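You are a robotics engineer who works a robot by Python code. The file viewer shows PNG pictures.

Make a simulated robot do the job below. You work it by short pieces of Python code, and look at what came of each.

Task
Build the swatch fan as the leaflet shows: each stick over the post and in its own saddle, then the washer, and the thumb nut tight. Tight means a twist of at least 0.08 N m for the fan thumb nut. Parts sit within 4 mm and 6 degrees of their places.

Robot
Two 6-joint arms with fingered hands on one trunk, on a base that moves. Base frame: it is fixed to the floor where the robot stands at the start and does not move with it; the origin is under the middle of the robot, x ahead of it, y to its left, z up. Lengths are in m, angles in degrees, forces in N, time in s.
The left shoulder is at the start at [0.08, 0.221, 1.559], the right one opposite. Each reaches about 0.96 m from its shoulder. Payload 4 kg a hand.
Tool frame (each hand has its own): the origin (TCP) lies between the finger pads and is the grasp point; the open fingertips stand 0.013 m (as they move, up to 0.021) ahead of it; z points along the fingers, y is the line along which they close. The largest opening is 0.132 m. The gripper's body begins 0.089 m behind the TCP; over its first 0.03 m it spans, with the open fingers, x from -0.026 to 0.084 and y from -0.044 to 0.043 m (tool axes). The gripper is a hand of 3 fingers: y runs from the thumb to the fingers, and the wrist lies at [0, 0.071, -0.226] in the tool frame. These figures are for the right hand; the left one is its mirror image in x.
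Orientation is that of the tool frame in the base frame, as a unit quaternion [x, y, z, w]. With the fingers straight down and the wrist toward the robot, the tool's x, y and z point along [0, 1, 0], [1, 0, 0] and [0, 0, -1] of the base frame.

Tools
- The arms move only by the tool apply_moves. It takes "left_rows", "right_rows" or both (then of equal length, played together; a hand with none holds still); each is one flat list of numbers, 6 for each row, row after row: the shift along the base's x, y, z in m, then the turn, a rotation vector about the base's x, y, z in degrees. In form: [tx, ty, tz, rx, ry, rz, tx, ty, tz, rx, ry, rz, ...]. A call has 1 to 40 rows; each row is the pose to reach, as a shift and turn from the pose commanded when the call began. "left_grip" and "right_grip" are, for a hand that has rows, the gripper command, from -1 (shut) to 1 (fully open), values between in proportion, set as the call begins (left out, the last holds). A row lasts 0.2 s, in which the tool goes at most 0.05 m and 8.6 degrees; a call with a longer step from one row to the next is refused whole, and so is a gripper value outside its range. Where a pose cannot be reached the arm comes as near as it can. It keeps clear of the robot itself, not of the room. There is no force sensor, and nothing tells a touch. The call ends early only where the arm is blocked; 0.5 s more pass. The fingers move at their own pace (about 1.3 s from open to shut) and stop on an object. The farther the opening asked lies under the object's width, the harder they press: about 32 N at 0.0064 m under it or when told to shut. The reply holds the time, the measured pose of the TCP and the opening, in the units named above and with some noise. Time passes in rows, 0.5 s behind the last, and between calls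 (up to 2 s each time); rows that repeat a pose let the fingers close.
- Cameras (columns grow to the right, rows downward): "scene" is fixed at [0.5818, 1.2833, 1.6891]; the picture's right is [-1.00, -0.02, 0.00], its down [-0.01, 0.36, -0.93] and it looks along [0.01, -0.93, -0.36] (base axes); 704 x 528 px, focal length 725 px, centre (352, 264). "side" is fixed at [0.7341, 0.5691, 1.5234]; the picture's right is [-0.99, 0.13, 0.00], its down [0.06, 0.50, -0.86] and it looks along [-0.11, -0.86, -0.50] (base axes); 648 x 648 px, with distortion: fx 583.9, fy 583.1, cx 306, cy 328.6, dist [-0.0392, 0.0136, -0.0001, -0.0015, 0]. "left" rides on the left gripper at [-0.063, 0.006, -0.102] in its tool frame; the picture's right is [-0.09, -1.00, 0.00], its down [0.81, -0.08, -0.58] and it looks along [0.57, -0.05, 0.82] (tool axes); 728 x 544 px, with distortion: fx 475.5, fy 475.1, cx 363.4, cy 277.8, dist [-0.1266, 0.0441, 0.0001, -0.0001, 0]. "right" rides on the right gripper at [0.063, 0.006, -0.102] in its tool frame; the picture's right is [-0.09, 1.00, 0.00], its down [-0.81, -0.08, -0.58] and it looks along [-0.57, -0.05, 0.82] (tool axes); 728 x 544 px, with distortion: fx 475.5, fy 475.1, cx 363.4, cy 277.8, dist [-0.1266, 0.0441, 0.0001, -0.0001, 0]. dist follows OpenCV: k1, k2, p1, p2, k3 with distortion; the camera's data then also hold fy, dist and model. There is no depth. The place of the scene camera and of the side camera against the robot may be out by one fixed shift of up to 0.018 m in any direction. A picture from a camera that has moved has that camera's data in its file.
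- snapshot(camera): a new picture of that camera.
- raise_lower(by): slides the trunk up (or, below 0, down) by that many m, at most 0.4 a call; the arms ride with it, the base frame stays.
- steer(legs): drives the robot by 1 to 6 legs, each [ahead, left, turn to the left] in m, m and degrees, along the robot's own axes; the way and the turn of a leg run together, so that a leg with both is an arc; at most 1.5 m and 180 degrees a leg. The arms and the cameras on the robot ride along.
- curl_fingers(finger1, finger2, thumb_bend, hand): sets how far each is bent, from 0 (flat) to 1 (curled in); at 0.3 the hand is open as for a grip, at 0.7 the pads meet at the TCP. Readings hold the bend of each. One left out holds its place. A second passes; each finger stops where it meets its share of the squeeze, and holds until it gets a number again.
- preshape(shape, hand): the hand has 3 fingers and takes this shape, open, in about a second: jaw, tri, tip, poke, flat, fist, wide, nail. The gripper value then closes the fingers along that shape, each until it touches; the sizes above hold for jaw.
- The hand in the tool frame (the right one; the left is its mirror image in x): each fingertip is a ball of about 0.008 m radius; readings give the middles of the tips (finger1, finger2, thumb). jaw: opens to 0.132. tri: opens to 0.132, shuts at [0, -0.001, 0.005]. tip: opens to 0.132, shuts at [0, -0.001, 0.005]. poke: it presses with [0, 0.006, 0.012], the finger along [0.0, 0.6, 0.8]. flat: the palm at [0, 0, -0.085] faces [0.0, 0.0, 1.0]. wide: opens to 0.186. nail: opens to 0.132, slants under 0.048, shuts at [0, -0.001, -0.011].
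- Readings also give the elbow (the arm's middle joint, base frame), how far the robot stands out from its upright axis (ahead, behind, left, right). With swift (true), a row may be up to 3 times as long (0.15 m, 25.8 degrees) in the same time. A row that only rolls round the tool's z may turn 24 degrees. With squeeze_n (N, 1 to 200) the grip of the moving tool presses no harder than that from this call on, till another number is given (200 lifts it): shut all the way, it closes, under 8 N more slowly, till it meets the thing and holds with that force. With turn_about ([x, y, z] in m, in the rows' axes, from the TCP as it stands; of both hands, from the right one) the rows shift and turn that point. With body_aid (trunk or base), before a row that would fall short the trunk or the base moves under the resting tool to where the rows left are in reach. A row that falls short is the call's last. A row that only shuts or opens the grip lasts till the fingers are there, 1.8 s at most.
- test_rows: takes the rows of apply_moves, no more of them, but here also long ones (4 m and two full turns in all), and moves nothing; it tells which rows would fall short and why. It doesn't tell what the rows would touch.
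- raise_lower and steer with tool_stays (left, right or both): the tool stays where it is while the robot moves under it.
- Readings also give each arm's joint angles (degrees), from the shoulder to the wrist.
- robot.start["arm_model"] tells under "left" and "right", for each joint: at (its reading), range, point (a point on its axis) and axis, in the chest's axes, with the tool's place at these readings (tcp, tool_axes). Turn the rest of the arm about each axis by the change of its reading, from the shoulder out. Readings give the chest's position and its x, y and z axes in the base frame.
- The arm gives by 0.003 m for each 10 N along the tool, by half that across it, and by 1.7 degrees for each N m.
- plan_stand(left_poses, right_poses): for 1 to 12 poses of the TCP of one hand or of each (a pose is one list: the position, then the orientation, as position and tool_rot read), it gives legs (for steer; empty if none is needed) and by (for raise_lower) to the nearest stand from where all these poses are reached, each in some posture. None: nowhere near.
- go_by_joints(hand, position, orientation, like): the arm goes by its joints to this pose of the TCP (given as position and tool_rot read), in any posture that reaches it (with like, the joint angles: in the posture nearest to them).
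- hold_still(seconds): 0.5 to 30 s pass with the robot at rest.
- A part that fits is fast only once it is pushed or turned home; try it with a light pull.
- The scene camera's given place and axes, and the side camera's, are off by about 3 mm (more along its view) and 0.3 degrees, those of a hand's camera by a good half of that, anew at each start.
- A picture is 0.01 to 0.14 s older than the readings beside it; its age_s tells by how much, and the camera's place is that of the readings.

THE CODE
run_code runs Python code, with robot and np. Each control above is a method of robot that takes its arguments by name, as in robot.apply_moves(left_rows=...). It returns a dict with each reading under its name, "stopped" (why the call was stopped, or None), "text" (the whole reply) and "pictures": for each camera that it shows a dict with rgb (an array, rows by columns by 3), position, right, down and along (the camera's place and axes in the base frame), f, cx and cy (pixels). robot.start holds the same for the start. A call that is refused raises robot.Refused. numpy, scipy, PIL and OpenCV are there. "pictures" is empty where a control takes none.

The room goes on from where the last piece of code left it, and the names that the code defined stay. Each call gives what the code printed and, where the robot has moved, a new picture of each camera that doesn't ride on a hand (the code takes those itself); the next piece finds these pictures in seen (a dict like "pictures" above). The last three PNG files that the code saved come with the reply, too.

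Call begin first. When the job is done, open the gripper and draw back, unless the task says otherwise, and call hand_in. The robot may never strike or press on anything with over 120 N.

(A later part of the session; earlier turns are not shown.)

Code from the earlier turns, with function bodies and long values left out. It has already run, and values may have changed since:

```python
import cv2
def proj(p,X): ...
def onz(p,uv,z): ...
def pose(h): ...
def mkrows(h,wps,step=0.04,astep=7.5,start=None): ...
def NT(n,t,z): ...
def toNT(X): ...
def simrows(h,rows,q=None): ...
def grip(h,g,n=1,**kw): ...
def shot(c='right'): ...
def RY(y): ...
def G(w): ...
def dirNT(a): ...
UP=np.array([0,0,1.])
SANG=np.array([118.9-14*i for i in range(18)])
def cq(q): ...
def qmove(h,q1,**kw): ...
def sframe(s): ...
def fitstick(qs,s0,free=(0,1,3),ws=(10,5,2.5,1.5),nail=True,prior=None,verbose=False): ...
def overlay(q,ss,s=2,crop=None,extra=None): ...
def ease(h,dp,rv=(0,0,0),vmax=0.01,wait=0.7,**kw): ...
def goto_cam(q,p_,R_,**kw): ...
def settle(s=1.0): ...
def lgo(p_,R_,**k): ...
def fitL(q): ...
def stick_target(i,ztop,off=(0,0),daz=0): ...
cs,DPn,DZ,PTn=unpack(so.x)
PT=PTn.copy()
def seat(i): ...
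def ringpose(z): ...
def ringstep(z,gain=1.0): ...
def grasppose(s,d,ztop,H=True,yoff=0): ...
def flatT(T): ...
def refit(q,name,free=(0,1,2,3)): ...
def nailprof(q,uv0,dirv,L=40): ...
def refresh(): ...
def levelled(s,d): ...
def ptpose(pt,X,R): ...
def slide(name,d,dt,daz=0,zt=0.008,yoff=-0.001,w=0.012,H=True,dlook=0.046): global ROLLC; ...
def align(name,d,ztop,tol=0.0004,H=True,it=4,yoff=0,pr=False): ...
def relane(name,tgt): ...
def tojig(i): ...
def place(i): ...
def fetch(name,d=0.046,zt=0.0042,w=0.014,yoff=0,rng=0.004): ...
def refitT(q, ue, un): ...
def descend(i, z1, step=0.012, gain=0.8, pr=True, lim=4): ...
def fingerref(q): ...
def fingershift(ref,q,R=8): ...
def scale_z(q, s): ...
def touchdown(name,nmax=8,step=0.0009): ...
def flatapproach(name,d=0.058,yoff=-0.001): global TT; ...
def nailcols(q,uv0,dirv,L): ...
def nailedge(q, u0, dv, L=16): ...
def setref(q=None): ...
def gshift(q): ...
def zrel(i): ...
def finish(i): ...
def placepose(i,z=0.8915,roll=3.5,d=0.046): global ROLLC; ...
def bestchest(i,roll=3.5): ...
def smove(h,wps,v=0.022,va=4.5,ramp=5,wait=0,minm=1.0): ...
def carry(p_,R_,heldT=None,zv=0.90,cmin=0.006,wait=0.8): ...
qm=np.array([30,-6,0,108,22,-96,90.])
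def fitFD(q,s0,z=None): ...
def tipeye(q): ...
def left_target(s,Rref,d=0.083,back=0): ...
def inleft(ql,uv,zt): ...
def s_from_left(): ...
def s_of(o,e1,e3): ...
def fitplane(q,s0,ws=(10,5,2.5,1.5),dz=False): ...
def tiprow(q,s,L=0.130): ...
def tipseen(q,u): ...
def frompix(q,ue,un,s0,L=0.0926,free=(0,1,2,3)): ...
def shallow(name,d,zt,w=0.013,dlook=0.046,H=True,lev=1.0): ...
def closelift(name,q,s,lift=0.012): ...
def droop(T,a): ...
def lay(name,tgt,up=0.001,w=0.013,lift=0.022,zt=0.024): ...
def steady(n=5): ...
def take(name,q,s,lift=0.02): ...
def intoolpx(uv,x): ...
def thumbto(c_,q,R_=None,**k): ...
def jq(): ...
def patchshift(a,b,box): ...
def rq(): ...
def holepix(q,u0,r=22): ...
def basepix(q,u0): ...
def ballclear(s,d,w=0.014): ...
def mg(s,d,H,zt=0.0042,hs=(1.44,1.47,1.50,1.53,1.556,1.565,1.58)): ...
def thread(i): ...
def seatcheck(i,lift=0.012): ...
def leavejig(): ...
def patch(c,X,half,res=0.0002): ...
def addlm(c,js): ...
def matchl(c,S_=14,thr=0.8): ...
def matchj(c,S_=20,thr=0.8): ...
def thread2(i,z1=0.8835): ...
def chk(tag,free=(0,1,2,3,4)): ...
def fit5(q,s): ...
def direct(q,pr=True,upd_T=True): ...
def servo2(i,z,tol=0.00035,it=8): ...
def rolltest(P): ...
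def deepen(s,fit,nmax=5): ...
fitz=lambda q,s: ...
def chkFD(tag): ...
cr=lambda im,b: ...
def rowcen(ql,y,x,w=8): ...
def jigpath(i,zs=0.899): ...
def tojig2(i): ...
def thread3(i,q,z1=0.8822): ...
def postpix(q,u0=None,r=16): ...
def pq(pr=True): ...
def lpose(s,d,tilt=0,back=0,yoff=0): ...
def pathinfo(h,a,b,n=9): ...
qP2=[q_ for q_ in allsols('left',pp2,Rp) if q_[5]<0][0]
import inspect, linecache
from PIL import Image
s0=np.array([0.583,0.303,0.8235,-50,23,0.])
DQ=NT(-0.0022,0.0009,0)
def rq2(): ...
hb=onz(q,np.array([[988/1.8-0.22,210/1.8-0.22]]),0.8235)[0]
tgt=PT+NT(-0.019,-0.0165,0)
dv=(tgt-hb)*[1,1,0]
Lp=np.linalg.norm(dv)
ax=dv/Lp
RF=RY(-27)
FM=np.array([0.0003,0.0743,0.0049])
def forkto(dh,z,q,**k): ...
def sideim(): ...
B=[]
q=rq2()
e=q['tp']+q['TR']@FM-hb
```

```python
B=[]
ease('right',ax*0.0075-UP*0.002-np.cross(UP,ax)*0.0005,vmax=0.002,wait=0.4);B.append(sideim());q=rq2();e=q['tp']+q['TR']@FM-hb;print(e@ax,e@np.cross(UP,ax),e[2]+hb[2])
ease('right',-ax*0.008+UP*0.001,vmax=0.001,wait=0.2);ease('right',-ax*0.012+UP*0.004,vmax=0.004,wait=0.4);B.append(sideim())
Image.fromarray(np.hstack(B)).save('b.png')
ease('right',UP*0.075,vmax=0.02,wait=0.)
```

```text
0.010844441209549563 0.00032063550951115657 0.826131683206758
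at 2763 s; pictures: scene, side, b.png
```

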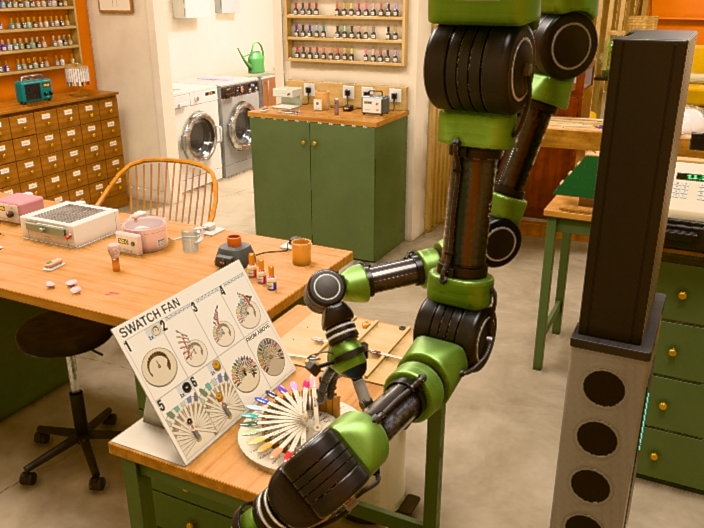

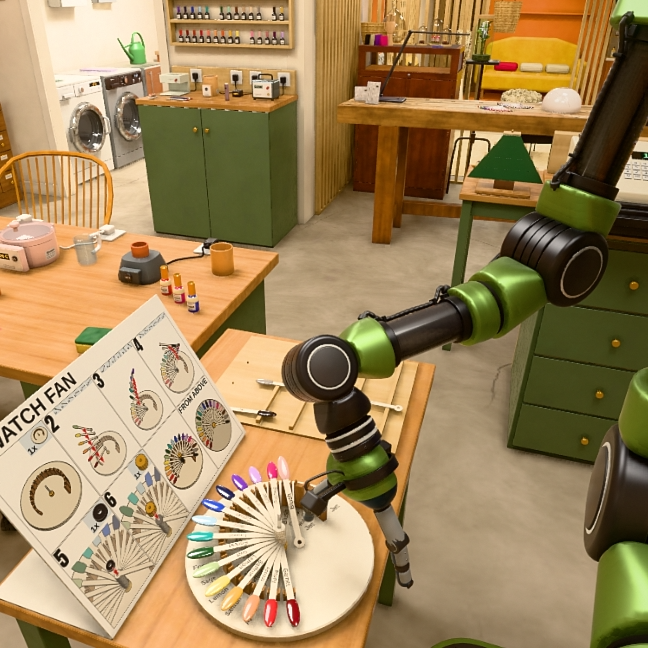

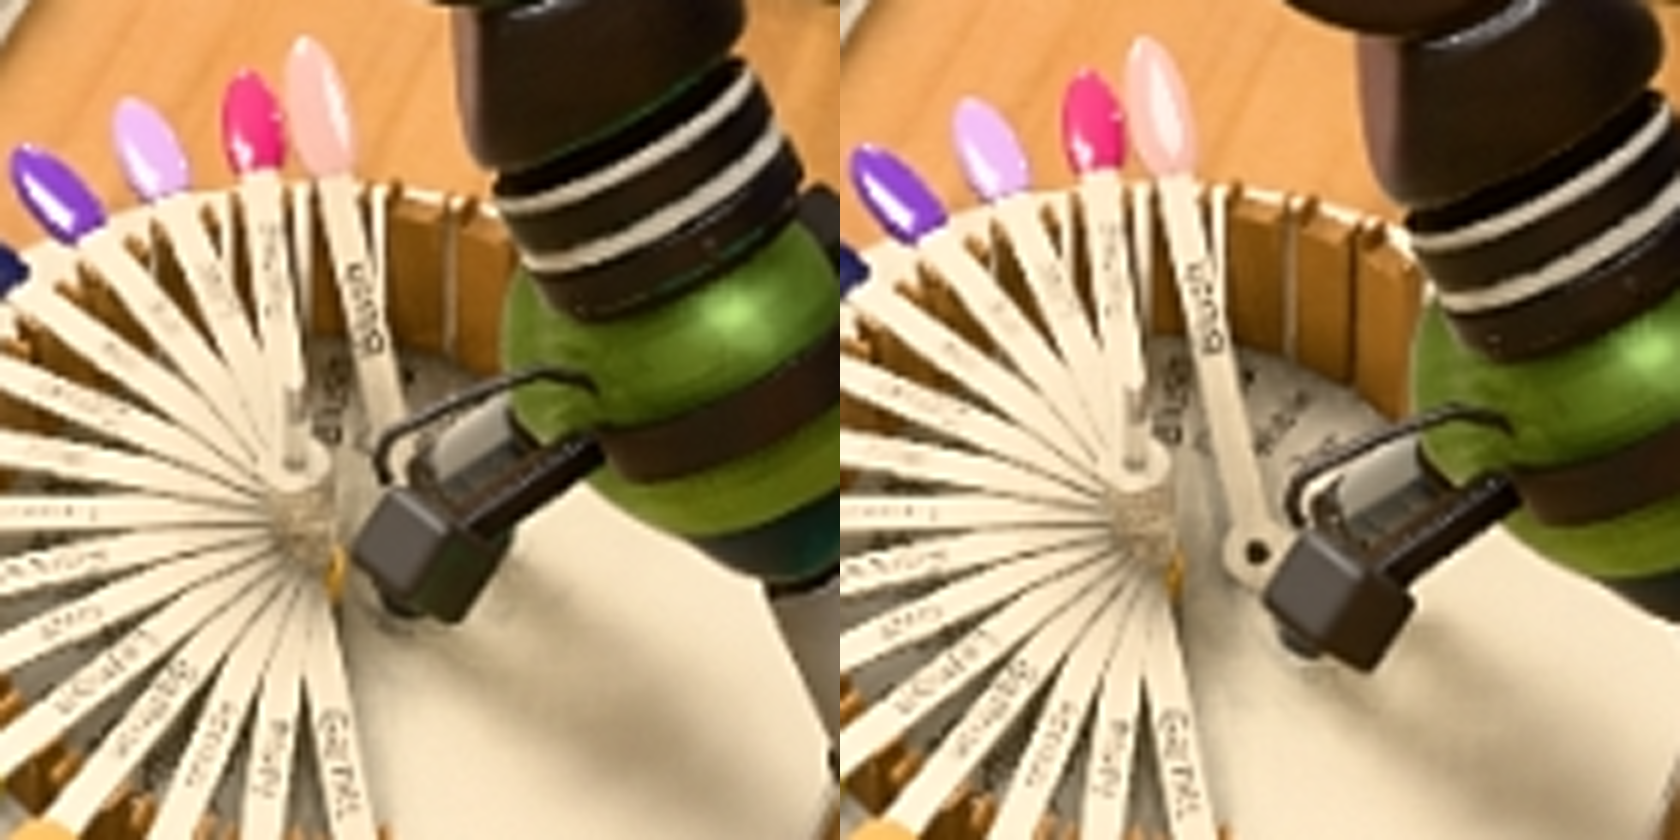

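```python
grip('right',G(0.09),n=4,squeeze_n=20)
p0,R0=pose('right');print(toNT(p0))
smove('right',[(NT(0.60,0.30,0.905),RY(-55))],v=0.03,va=6,wait=0.8)
q=pq();s0=np.array([0.601,0.296,0.8245,-57,28.5,0.])
Image.fromarray(overlay(q,[s0,stick_target(13,seat(13)+0.0024)],s=1.8,extra=[PT])).save('a.png')
```

```text
[0.509  0.3404 0.9108]
post pix [393.7 102.5] score 38 off [ 1.11 -0.85  0.  ]
at 2768 s; pictures: scene, side, a.png
```

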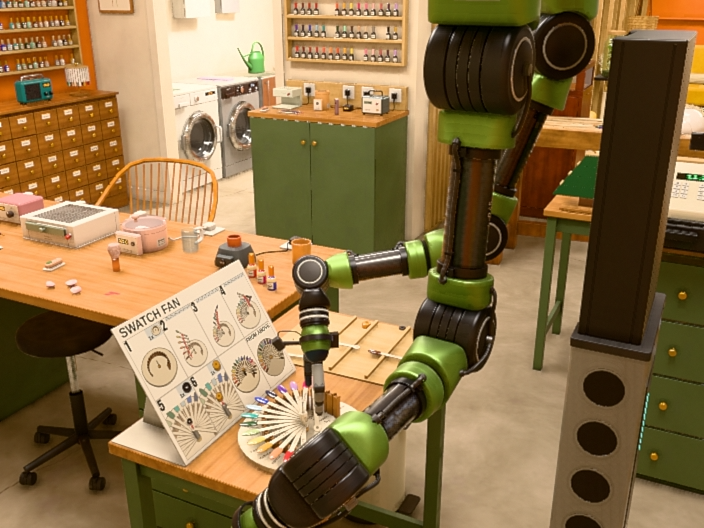

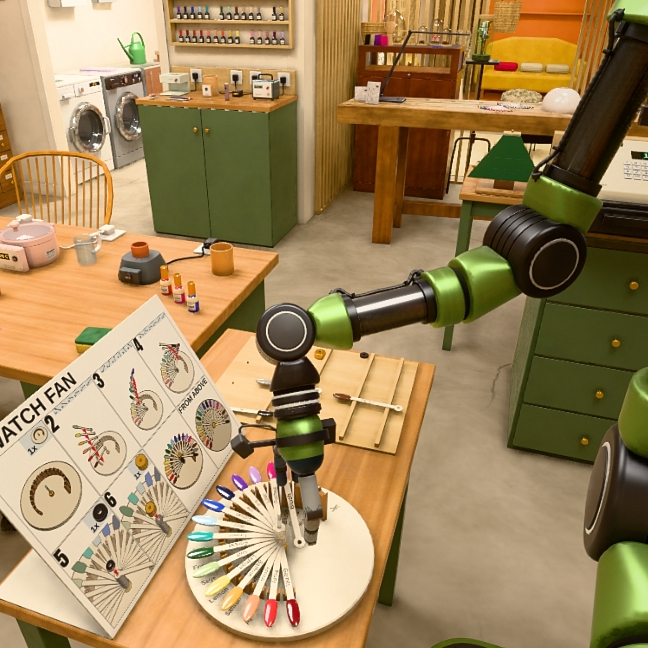

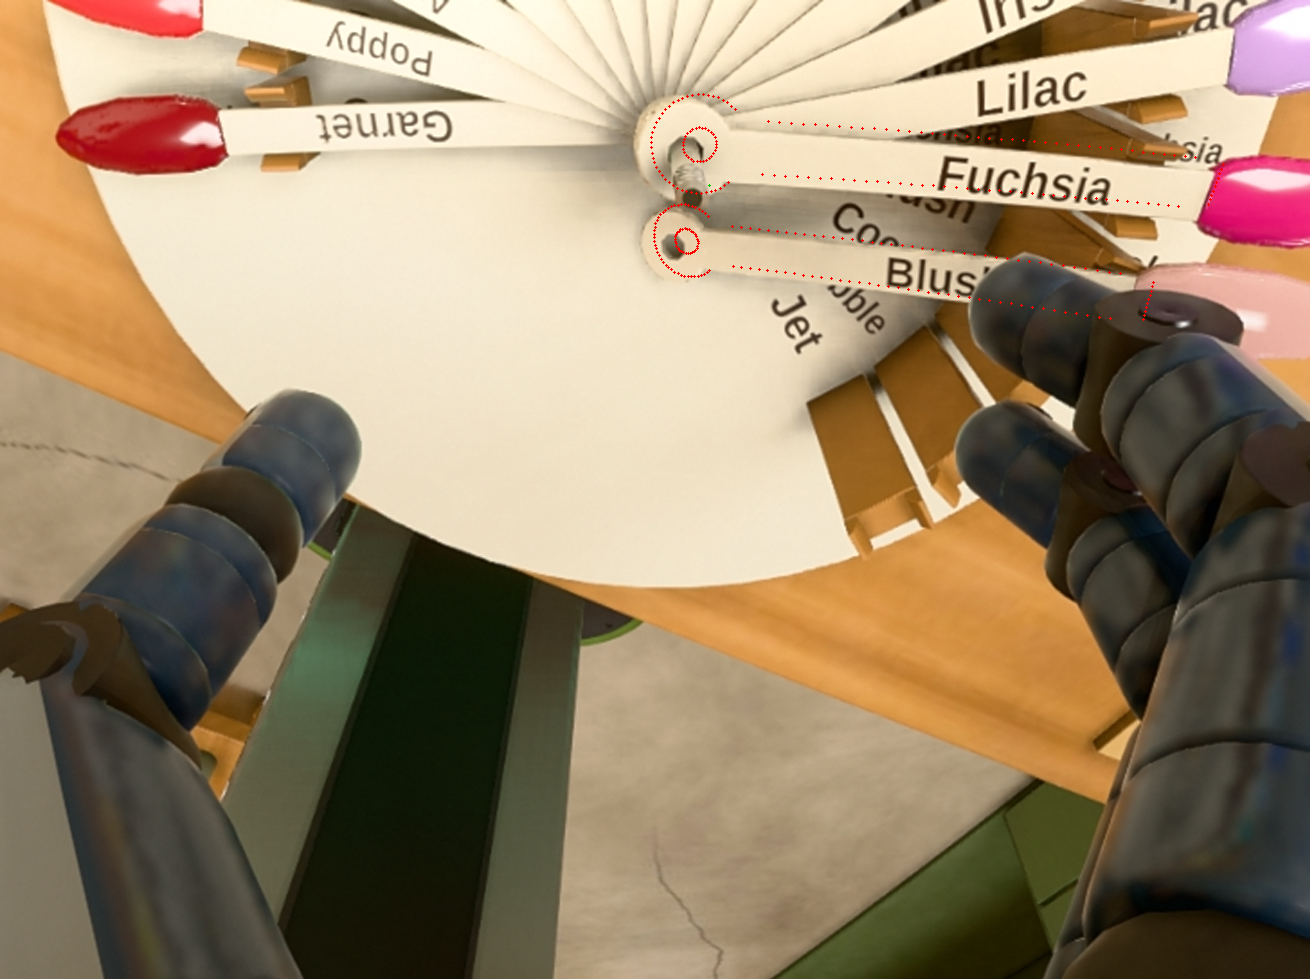

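```python
grip('right',G(0.06),n=4,squeeze_n=20)
smove('right',[(NT(0.63,0.265,0.908),RY(20))],v=0.03,va=6,wait=0.8)
q=pq()
Image.fromarray(overlay(q,[s0,stick_target(13,seat(13)+0.0024)],s=1.8,extra=[PT])).save('a.png')
```

```text
post pix [391.   42.3] score 95 off [ 0.59 -0.17  0.  ]
at 2775 s; pictures: scene, side, a.png
```

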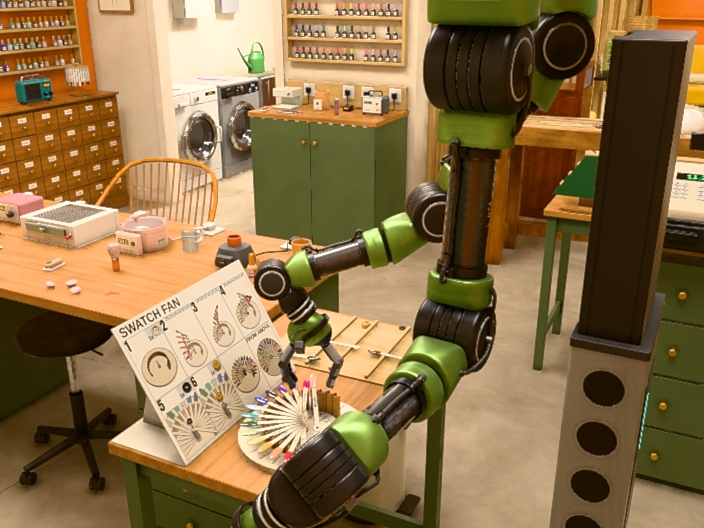

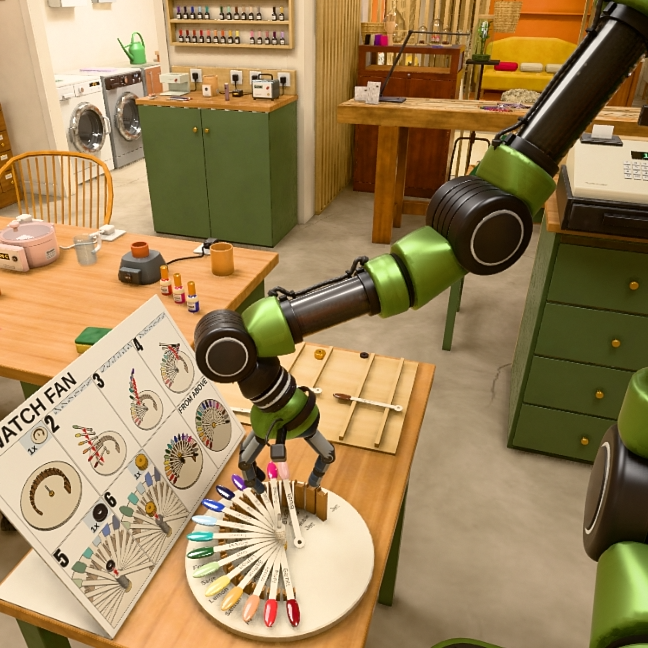

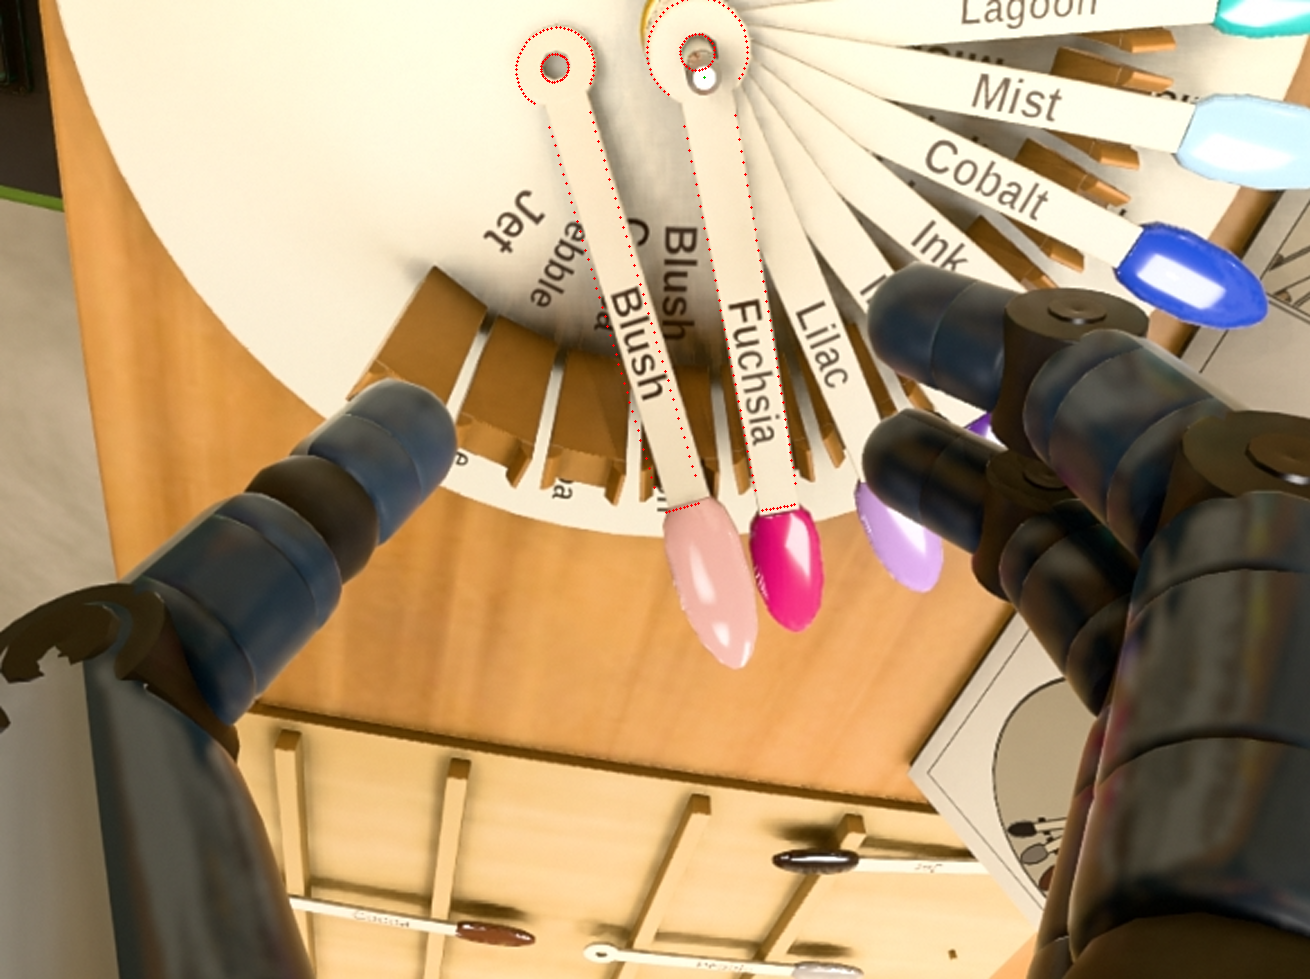

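```python
s,i=fitstick(q,s0,free=(0,1,3,4),ws=(4,2,1.5));print(s,i);SB=s.copy();qB=q
o,e1,e2,e3=sframe(SB);c0=toNT(PT)
ut=np.array([[737/1.8-0.22,668/1.8-0.22]]);dd=np.linspace(0.12,0.135,31);pp=proj(q,o+e1*dd[:,None]-e3*0.001);print('tip d',dd[np.argmin(np.linalg.norm(pp-ut,axis=1))])
sF=stick_target(13,seat(13)+0.0024);oF,f1,f2,f3=sframe(sF)
th,ph=np.meshgrid(np.linspace(0,np.pi,30),np.linspace(0,2*np.pi,40))
EL=oF+f1*(0.110+0.019*np.cos(th).ravel()[:,None])+f2*(0.0078*(np.sin(th)*np.cos(ph)).ravel()[:,None])+f3*(-0.001+0.0022*(np.sin(th)*np.sin(ph)).ravel()[:,None])
for tilt in(0,5,12):
 for d in(0.103,0.107,0.111):
  p_,R_=lpose(SB,d,tilt,0.0);out=[]
  for y in(-0.0145,-0.0105):
    c=p_+R_.apply([0,y,0.004]);n_=p_+R_.apply([0,y-0.001,0.016]);cn=toNT(c)
    out+=[np.linalg.norm(EL-c,axis=1).min()-0.008,np.linalg.norm(EL-n_,axis=1).min(),np.hypot(*(cn[:2]-c0[:2]))-0.086-0.008]
  k=toNT(p_+R_.apply([0,-0.053,-0.04]));fi=toNT(p_+R_.apply([0.012,0.009,0.005]))
  print(tilt,d,(np.array(out)*1000).round(1),'knuckle z %.3f r %.3f'%(k[2],np.hypot(*(k[:2]-c0[:2]))),'inner finger z %.3f r %.3f'%(fi[2],np.hypot(*(fi[:2]-c0[:2]))))
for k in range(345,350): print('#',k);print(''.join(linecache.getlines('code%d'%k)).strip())
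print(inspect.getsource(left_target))
```

```text
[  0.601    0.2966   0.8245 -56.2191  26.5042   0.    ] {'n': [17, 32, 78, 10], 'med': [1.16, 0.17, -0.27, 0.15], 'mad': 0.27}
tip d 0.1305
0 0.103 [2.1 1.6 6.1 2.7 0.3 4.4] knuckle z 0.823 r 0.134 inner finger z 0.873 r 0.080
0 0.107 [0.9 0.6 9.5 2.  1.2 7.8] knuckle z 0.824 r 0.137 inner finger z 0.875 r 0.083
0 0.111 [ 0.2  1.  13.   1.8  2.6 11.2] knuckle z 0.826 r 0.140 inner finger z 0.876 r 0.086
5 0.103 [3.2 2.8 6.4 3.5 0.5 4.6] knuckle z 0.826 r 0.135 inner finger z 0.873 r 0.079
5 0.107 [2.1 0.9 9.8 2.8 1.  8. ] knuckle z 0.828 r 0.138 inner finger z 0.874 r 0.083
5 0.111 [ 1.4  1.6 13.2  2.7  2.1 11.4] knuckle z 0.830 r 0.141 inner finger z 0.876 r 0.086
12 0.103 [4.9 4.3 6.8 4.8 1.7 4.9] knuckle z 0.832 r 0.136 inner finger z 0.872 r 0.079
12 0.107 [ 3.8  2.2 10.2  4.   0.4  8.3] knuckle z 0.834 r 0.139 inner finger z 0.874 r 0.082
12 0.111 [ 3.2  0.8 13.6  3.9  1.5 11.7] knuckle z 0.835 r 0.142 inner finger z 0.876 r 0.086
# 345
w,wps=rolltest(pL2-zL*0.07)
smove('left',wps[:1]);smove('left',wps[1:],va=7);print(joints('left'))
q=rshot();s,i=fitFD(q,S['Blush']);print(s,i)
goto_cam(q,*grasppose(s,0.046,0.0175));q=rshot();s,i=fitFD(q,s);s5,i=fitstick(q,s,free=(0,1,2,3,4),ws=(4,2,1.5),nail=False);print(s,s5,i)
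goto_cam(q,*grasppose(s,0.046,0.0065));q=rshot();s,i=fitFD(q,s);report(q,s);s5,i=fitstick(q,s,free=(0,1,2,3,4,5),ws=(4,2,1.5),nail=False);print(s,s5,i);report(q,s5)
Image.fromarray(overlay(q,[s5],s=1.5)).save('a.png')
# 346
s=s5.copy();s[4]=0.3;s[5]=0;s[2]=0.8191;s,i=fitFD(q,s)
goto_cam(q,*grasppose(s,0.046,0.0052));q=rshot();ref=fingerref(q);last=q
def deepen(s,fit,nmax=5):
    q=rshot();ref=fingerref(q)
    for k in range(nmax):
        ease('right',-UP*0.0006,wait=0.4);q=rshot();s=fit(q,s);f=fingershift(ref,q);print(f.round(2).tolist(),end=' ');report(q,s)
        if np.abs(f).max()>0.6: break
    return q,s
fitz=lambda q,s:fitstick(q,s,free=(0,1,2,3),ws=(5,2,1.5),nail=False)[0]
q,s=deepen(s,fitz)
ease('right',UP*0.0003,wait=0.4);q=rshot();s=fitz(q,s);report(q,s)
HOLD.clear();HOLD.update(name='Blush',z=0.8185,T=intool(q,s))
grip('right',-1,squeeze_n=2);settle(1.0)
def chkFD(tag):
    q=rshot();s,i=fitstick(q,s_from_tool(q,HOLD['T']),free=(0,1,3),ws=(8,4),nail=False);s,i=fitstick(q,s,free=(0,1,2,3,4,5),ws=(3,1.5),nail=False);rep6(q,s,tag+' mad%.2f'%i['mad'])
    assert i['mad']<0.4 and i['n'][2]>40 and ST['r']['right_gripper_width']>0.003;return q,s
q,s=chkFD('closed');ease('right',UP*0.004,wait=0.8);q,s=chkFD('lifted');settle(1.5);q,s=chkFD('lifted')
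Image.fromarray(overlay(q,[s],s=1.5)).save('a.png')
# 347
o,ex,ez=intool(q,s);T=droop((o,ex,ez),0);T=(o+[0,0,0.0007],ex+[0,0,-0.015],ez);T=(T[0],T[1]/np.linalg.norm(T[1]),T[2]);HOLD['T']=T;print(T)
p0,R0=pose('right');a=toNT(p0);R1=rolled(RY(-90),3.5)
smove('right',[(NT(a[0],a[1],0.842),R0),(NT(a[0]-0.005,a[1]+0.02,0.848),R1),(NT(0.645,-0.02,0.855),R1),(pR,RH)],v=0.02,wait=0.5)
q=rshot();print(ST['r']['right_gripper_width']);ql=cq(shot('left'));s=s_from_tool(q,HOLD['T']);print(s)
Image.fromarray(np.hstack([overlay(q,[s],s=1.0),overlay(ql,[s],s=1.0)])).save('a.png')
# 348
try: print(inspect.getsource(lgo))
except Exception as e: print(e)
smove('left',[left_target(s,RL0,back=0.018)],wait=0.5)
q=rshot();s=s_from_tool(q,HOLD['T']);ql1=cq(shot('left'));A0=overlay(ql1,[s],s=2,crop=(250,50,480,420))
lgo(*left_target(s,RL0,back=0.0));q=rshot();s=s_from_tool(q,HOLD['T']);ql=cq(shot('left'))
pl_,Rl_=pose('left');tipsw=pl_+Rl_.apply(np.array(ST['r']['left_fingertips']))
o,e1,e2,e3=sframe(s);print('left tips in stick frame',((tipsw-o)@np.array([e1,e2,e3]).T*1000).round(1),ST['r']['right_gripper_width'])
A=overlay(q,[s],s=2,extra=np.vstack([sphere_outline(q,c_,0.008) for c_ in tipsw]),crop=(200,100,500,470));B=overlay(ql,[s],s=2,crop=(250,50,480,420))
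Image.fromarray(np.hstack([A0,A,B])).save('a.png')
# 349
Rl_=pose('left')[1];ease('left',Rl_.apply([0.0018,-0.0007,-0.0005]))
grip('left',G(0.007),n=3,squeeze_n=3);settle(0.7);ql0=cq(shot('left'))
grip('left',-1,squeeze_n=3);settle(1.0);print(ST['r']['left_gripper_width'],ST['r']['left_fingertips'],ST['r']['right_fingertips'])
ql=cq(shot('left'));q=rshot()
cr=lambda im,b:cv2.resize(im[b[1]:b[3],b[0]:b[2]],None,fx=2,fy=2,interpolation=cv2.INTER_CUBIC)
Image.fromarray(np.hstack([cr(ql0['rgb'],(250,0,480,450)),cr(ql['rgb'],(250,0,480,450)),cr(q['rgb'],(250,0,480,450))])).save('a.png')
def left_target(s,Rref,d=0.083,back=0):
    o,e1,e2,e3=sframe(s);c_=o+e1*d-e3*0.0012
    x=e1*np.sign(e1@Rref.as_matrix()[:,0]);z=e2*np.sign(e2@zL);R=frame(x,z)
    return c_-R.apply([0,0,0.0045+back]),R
at 2775 s; pictures: none, as the robot has not moved
```

```python
def rout():
    p0,R0=pose('right');best=None
    for n1 in(0.645,0.655,0.665,0.675):
      for z1 in(0.908,0.914):
        wps=[(NT(n1+0.01,0.275,z1),RY(45)),(NT(n1+0.015,0.27,z1),RY(90)),(NT(0.71,0.12,z1),RY(90)),(NT(0.72,-0.08,0.91),RY(90))]
        m=simrows('right',mkrows('right',wps,0.02,4,start=(p0,R0)))[0]
        if best is None or m>best[0]: best=(m,wps)
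    print('margin',best[0]);assert best[0]>1
    smove('right',best[1],v=0.03,va=6,minm=0.5)
grip('right',G(0.012),n=5,squeeze_n=20);rout()
grip('left',G(0.013),n=2,squeeze_n=20)
qmove('left',qm);qmove('left',qP2);settle(0.5)
pa,Ra=lpose(SB,0.105,6,0.06);pb,Rb=lpose(SB,0.105,6,0.025)
smove('left',[(pa+UP*0.03,Ra),(pb+UP*0.001,Rb)],wait=0.8)
ql=cq(shot('left'));o,e1,e2,e3=sframe(SB)
def tippt(i):
    oo,a,b,c=sframe(stick_target(i,seat(i)+0.0024));return oo+a*0.1305-c*0.001
TP_=np.array([tippt(i) for i in range(14)]+[o+e1*0.1305-e3*0.001,PT])
im=overlay(ql,[SB],s=2)
for j,u in enumerate(proj(ql,TP_)):
    u=tuple(np.round((u+0.5)*2-0.5).astype(int).tolist());cv2.drawMarker(im,u,(0,255,0),cv2.MARKER_CROSS,7,1);print(j,u,end=' ')
Image.fromarray(im).save('a.png')
```

```text
margin 2.0891421532925563
0 (465, 968) 1 (474, 873) 2 (491, 782) 3 (513, 694) 4 (540, 609) 5 (572, 528) 6 (607, 450) 7 (646, 377) 8 (689, 309) 9 (736, 249) 10 (785, 200) 11 (835, 168) 12 (883, 164) 13 (922, 205) 14 (752, 238) 15 (433, 655)
at 2797 s; pictures: scene, side, a.png
```

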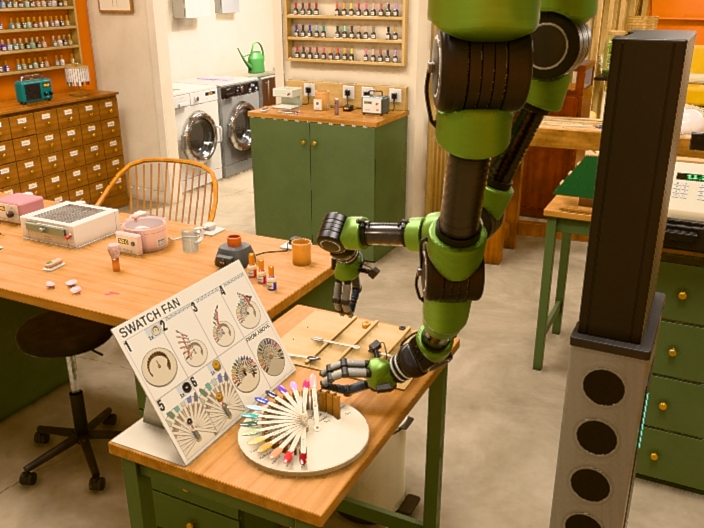

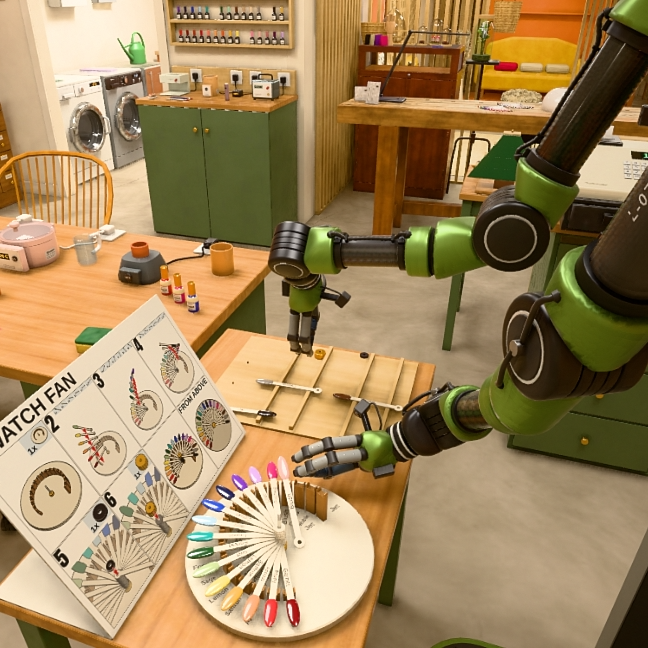

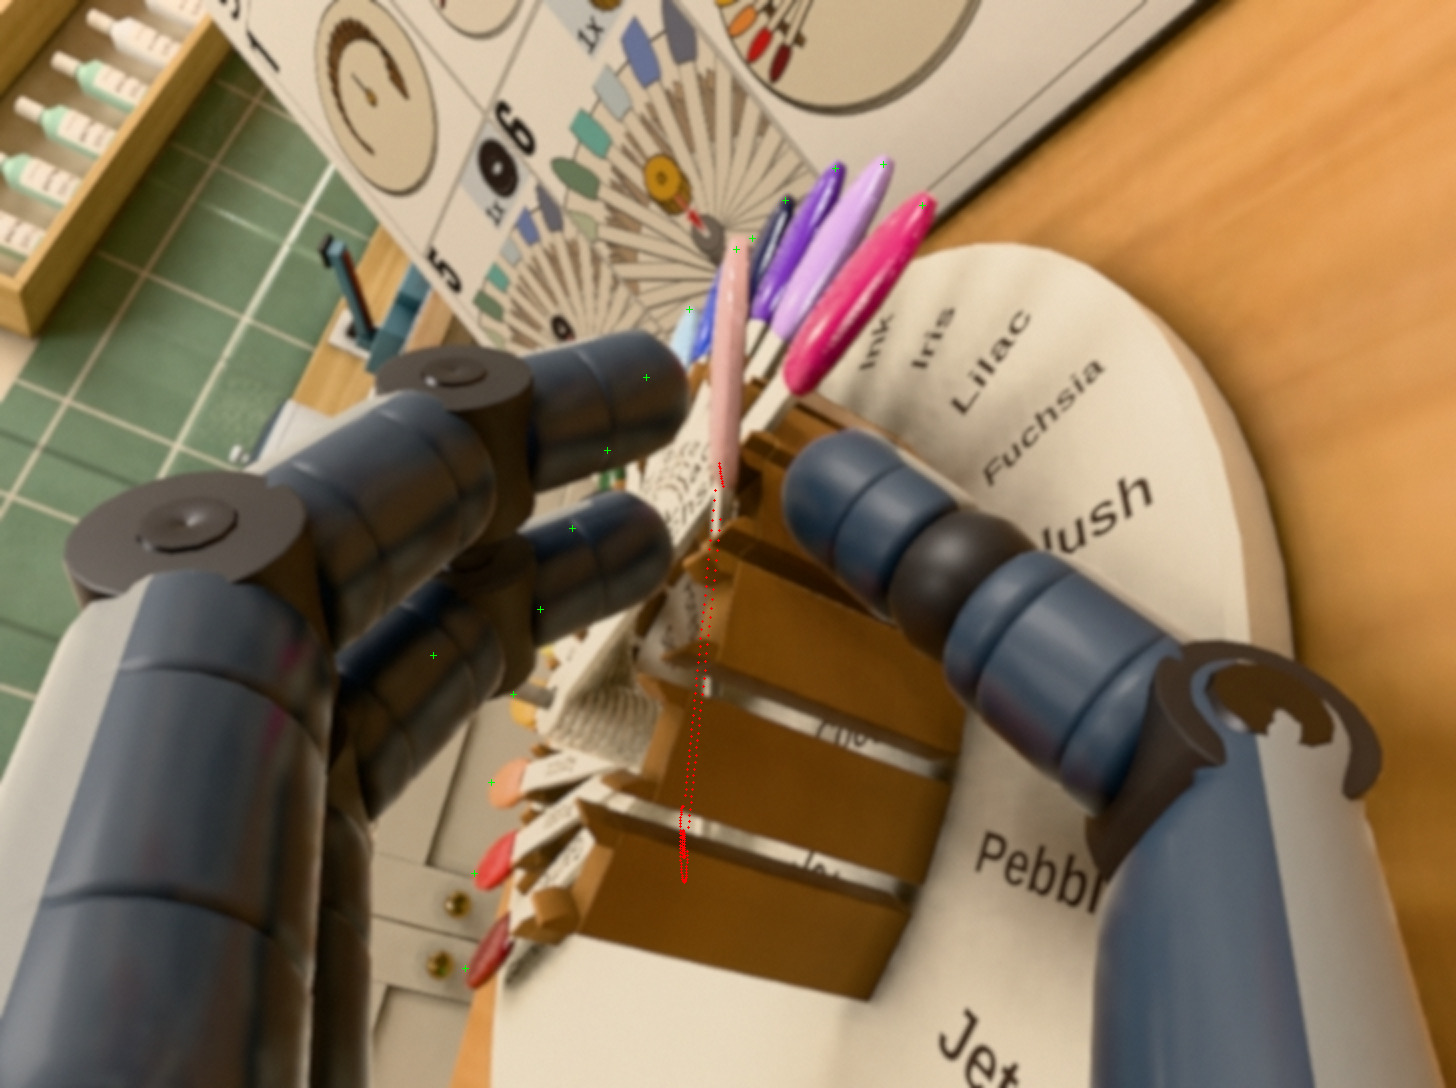

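```python
# nail outline from the right picture (Fuchsia, Blush), projected into the left picture
def nailmask(q,u,tol=38):
    im=cv2.GaussianBlur(q['rgb'],(0,0),0.7);lab=cv2.cvtColor(im,cv2.COLOR_RGB2LAB).astype(int);return lab
lab=nailmask(qB,None);m=(lab[...,1]>165).astype(np.uint8);n,l,st,c=cv2.connectedComponentsWithStats(m);j=l[int(590/1.8),int(780/1.8)]
ct=cv2.findContours((l==j).astype(np.uint8),cv2.RETR_EXTERNAL,cv2.CHAIN_APPROX_NONE)[0][0][:,0].astype(float)
W=onz(qB,ct,seat(13)+0.0014);loc=np.c_[(W-oF)@f1,(W-oF)@f2]*1000;print(loc[:,0].min(),loc[:,0].max())
for d in range(92,132,3):
    k=np.abs(loc[:,0]-d)<0.8
    if k.any(): print(d,loc[k,1].min().round(1),loc[k,1].max().round(1),end=' | ')
CB=onz(qB,np.array([[435,266],[487,311],[495,315],[556,348],[565,350],[625,366]])/1.8-0.22,DZ);cb=np.array([toNT(x-PT) for x in CB]);print();print(np.hypot(cb[:,0],cb[:,1]).round(4),np.degrees(np.arctan2(cb[:,1],cb[:,0])).round(1))
CO=np.array([CB[k]+dirNT(SANG[17-k//2])*0.008 for k in range(6)])
im=overlay(ql,[],s=2,extra=np.vstack([W,CO]))
for u in proj(ql,CO): cv2.drawMarker(im,tuple(np.round((u+0.5)*2-0.5).astype(int).tolist()),(0,0,255),cv2.MARKER_CROSS,9,1)
print(proj(ql,CO)*2+0.5)
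Image.fromarray(cv2.resize(im[120:1040,600:1100],None,fx=1.5,fy=1.5,interpolation=cv2.INTER_CUBIC)).save('a.png')
```

```text
94.56122192575415 131.53576820341965
95 -5.2 5.6 | 98 -6.5 6.9 | 101 -7.3 7.5 | 104 -7.8 8.0 | 107 -7.8 7.7 | 110 -7.8 7.8 | 113 -7.8 7.9 | 116 -7.7 7.6 | 119 -7.3 7.2 | 122 -6.9 6.5 | 125 -6.4 5.8 | 128 -4.7 4.2 | 131 -2.4 1.6 | 
[0.0777 0.0784 0.0782 0.0788 0.0785 0.0786] [-124.6 -112.8 -111.3  -99.   -97.4  -86.2]
[[849.6019 987.2555]
 [894.9133 902.8672]
 [903.5554 878.5067]
 [937.1018 778.1472]
 [941.2659 752.8706]
 [954.0893 664.31  ]]
at 2797 s; pictures: a.png
```

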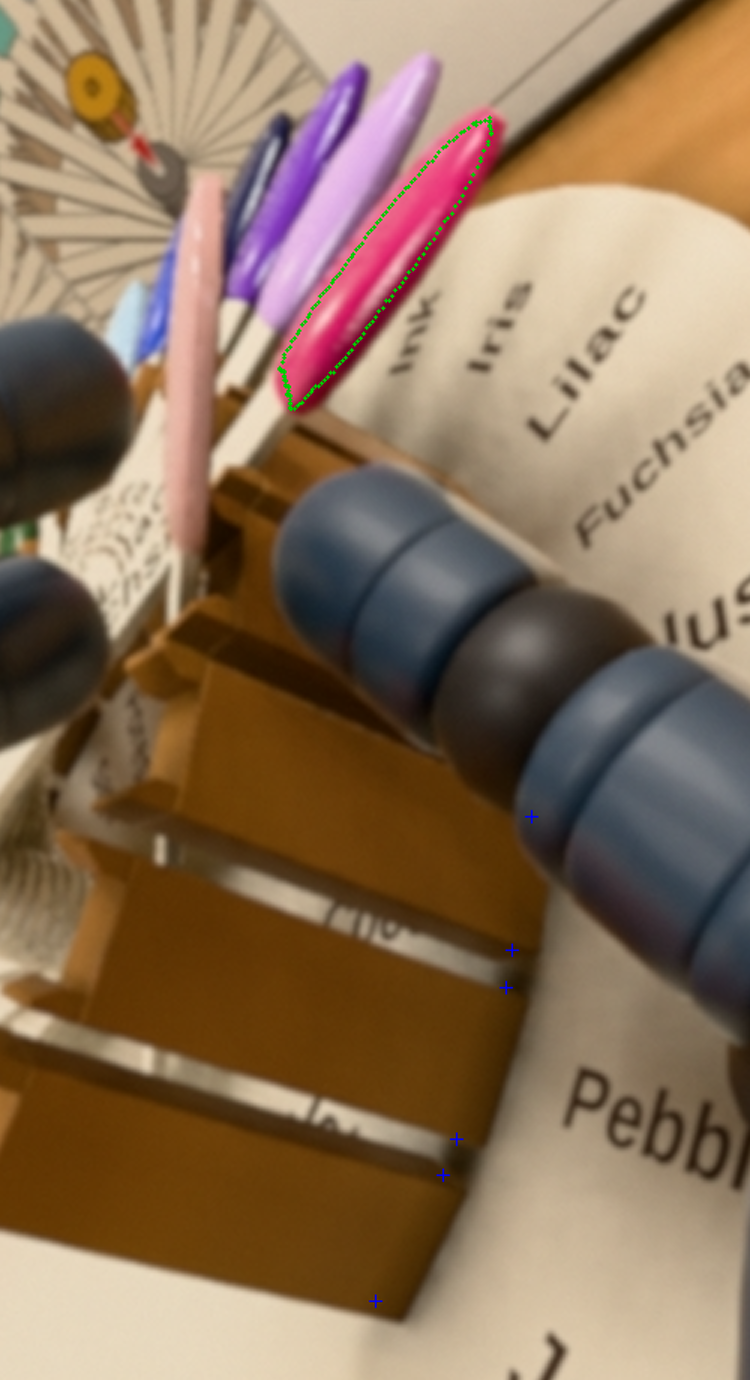

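```python
pb,Rb=lpose(SB,0.105,6,0.010);lgo(pb+UP*0.001,Rb,wait=0.6);ql1=cq(shot('left'));A=overlay(ql1,[SB],s=2.5,crop=(260,60,520,400))
pb,Rb=lpose(SB,0.105,6,0.0008);lgo(pb+UP*0.001,Rb,wait=0.8,vmax=0.005);ql=cq(shot('left'));B=overlay(ql,[SB],s=2.5,crop=(260,60,520,400),extra=W)
Image.fromarray(np.hstack([A,B])).save('a.png');Image.fromarray(sideim()).save('b.png')
pl_,Rl_=pose('left');tw=pl_+Rl_.apply(ql['tips']);print(((tw-o)@np.array([e1,e2,e3]).T*1000).round(1))
```

```text
[[116.9  -0.1  15.7]
 [ 93.2   0.7  15.4]
 [105.7  -3.9 -13.5]]
at 2801 s; pictures: scene, side, a.png, b.png
```

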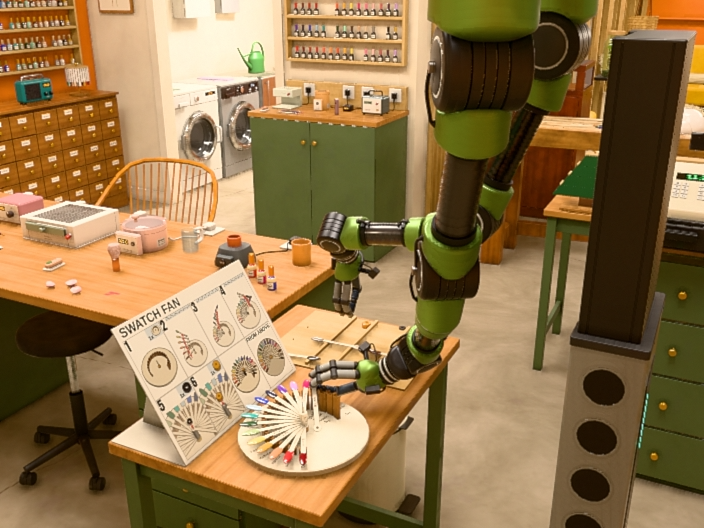

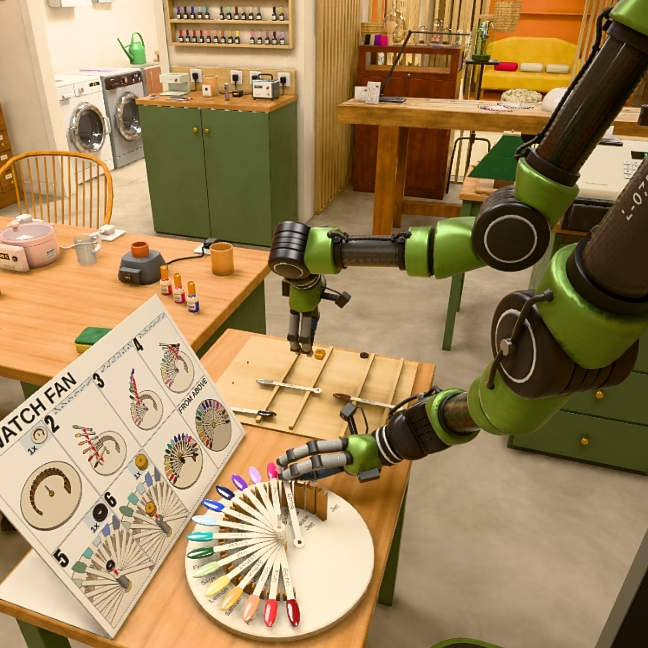

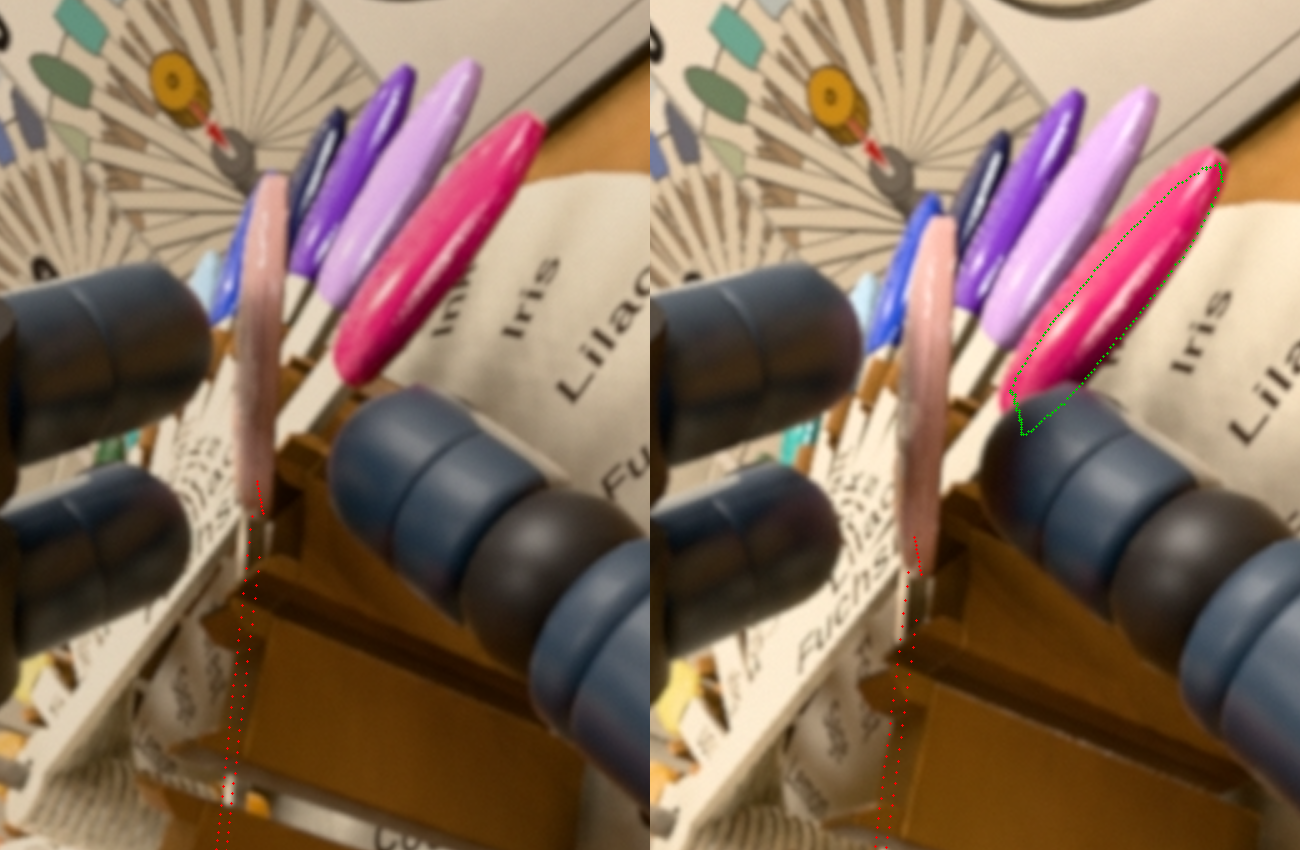

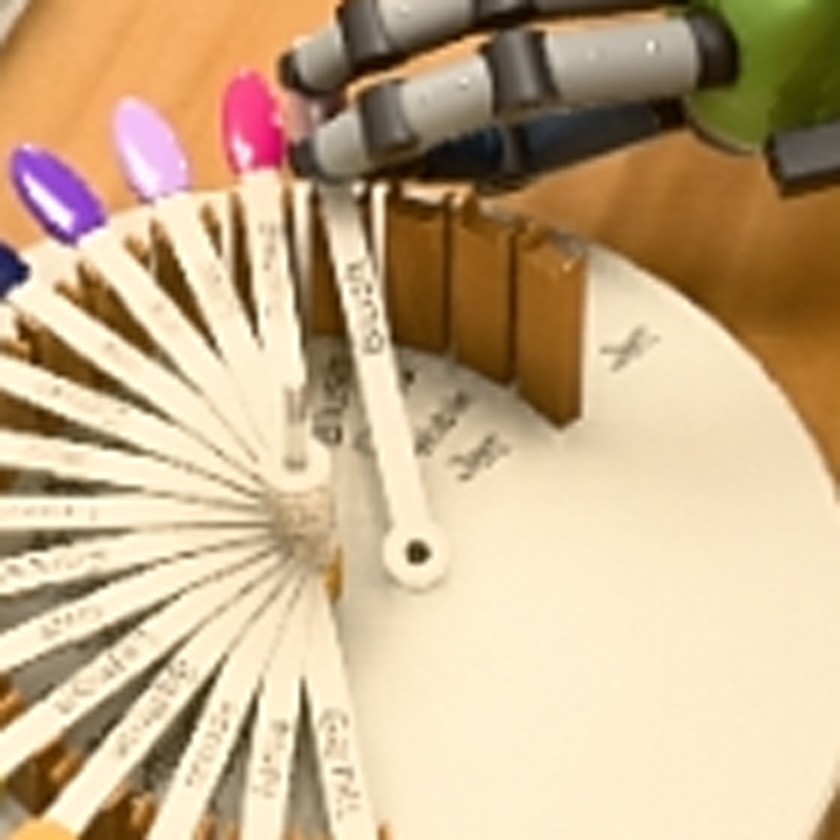

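```python
ease('left',Rl_.apply([0,-0.0003,0.0014]),wait=0.6)
r=grip('left',G(0.008),n=3,squeeze_n=3);settle(0.4)
ql=cq(shot('left'));A=overlay(ql,[SB],s=2.5,crop=(260,60,520,400));print(ql['w'],ql['tips']*1000)
pl_,Rl_=pose('left');tw=pl_+Rl_.apply(ql['tips']);print(((tw-o)@np.array([e1,e2,e3]).T*1000).round(1))
r=grip('left',-1,n=6,squeeze_n=3);settle(0.6)
ql=cq(shot('left'));B=overlay(ql,[SB],s=2.5,crop=(260,60,520,400));print(ql['w'],ql['tips']*1000)
Image.fromarray(np.hstack([A,B])).save('a.png');Image.fromarray(sideim()).save('b.png')
```

```text
0.0078 [[-12.4  12.5   5.6]
 [ 12.2  11.5   5.6]
 [ -0.2 -12.7   3.8]]
[[117.9   3.2  12.9]
 [ 93.3   3.1  11.7]
 [105.9  -1.1 -12. ]]
0.0 [[-12.7   4.7   5.4]
 [ 12.    6.2   6. ]
 [ -0.1  -2.9   2.7]]
at 2806 s; pictures: scene, side, a.png, b.png
```

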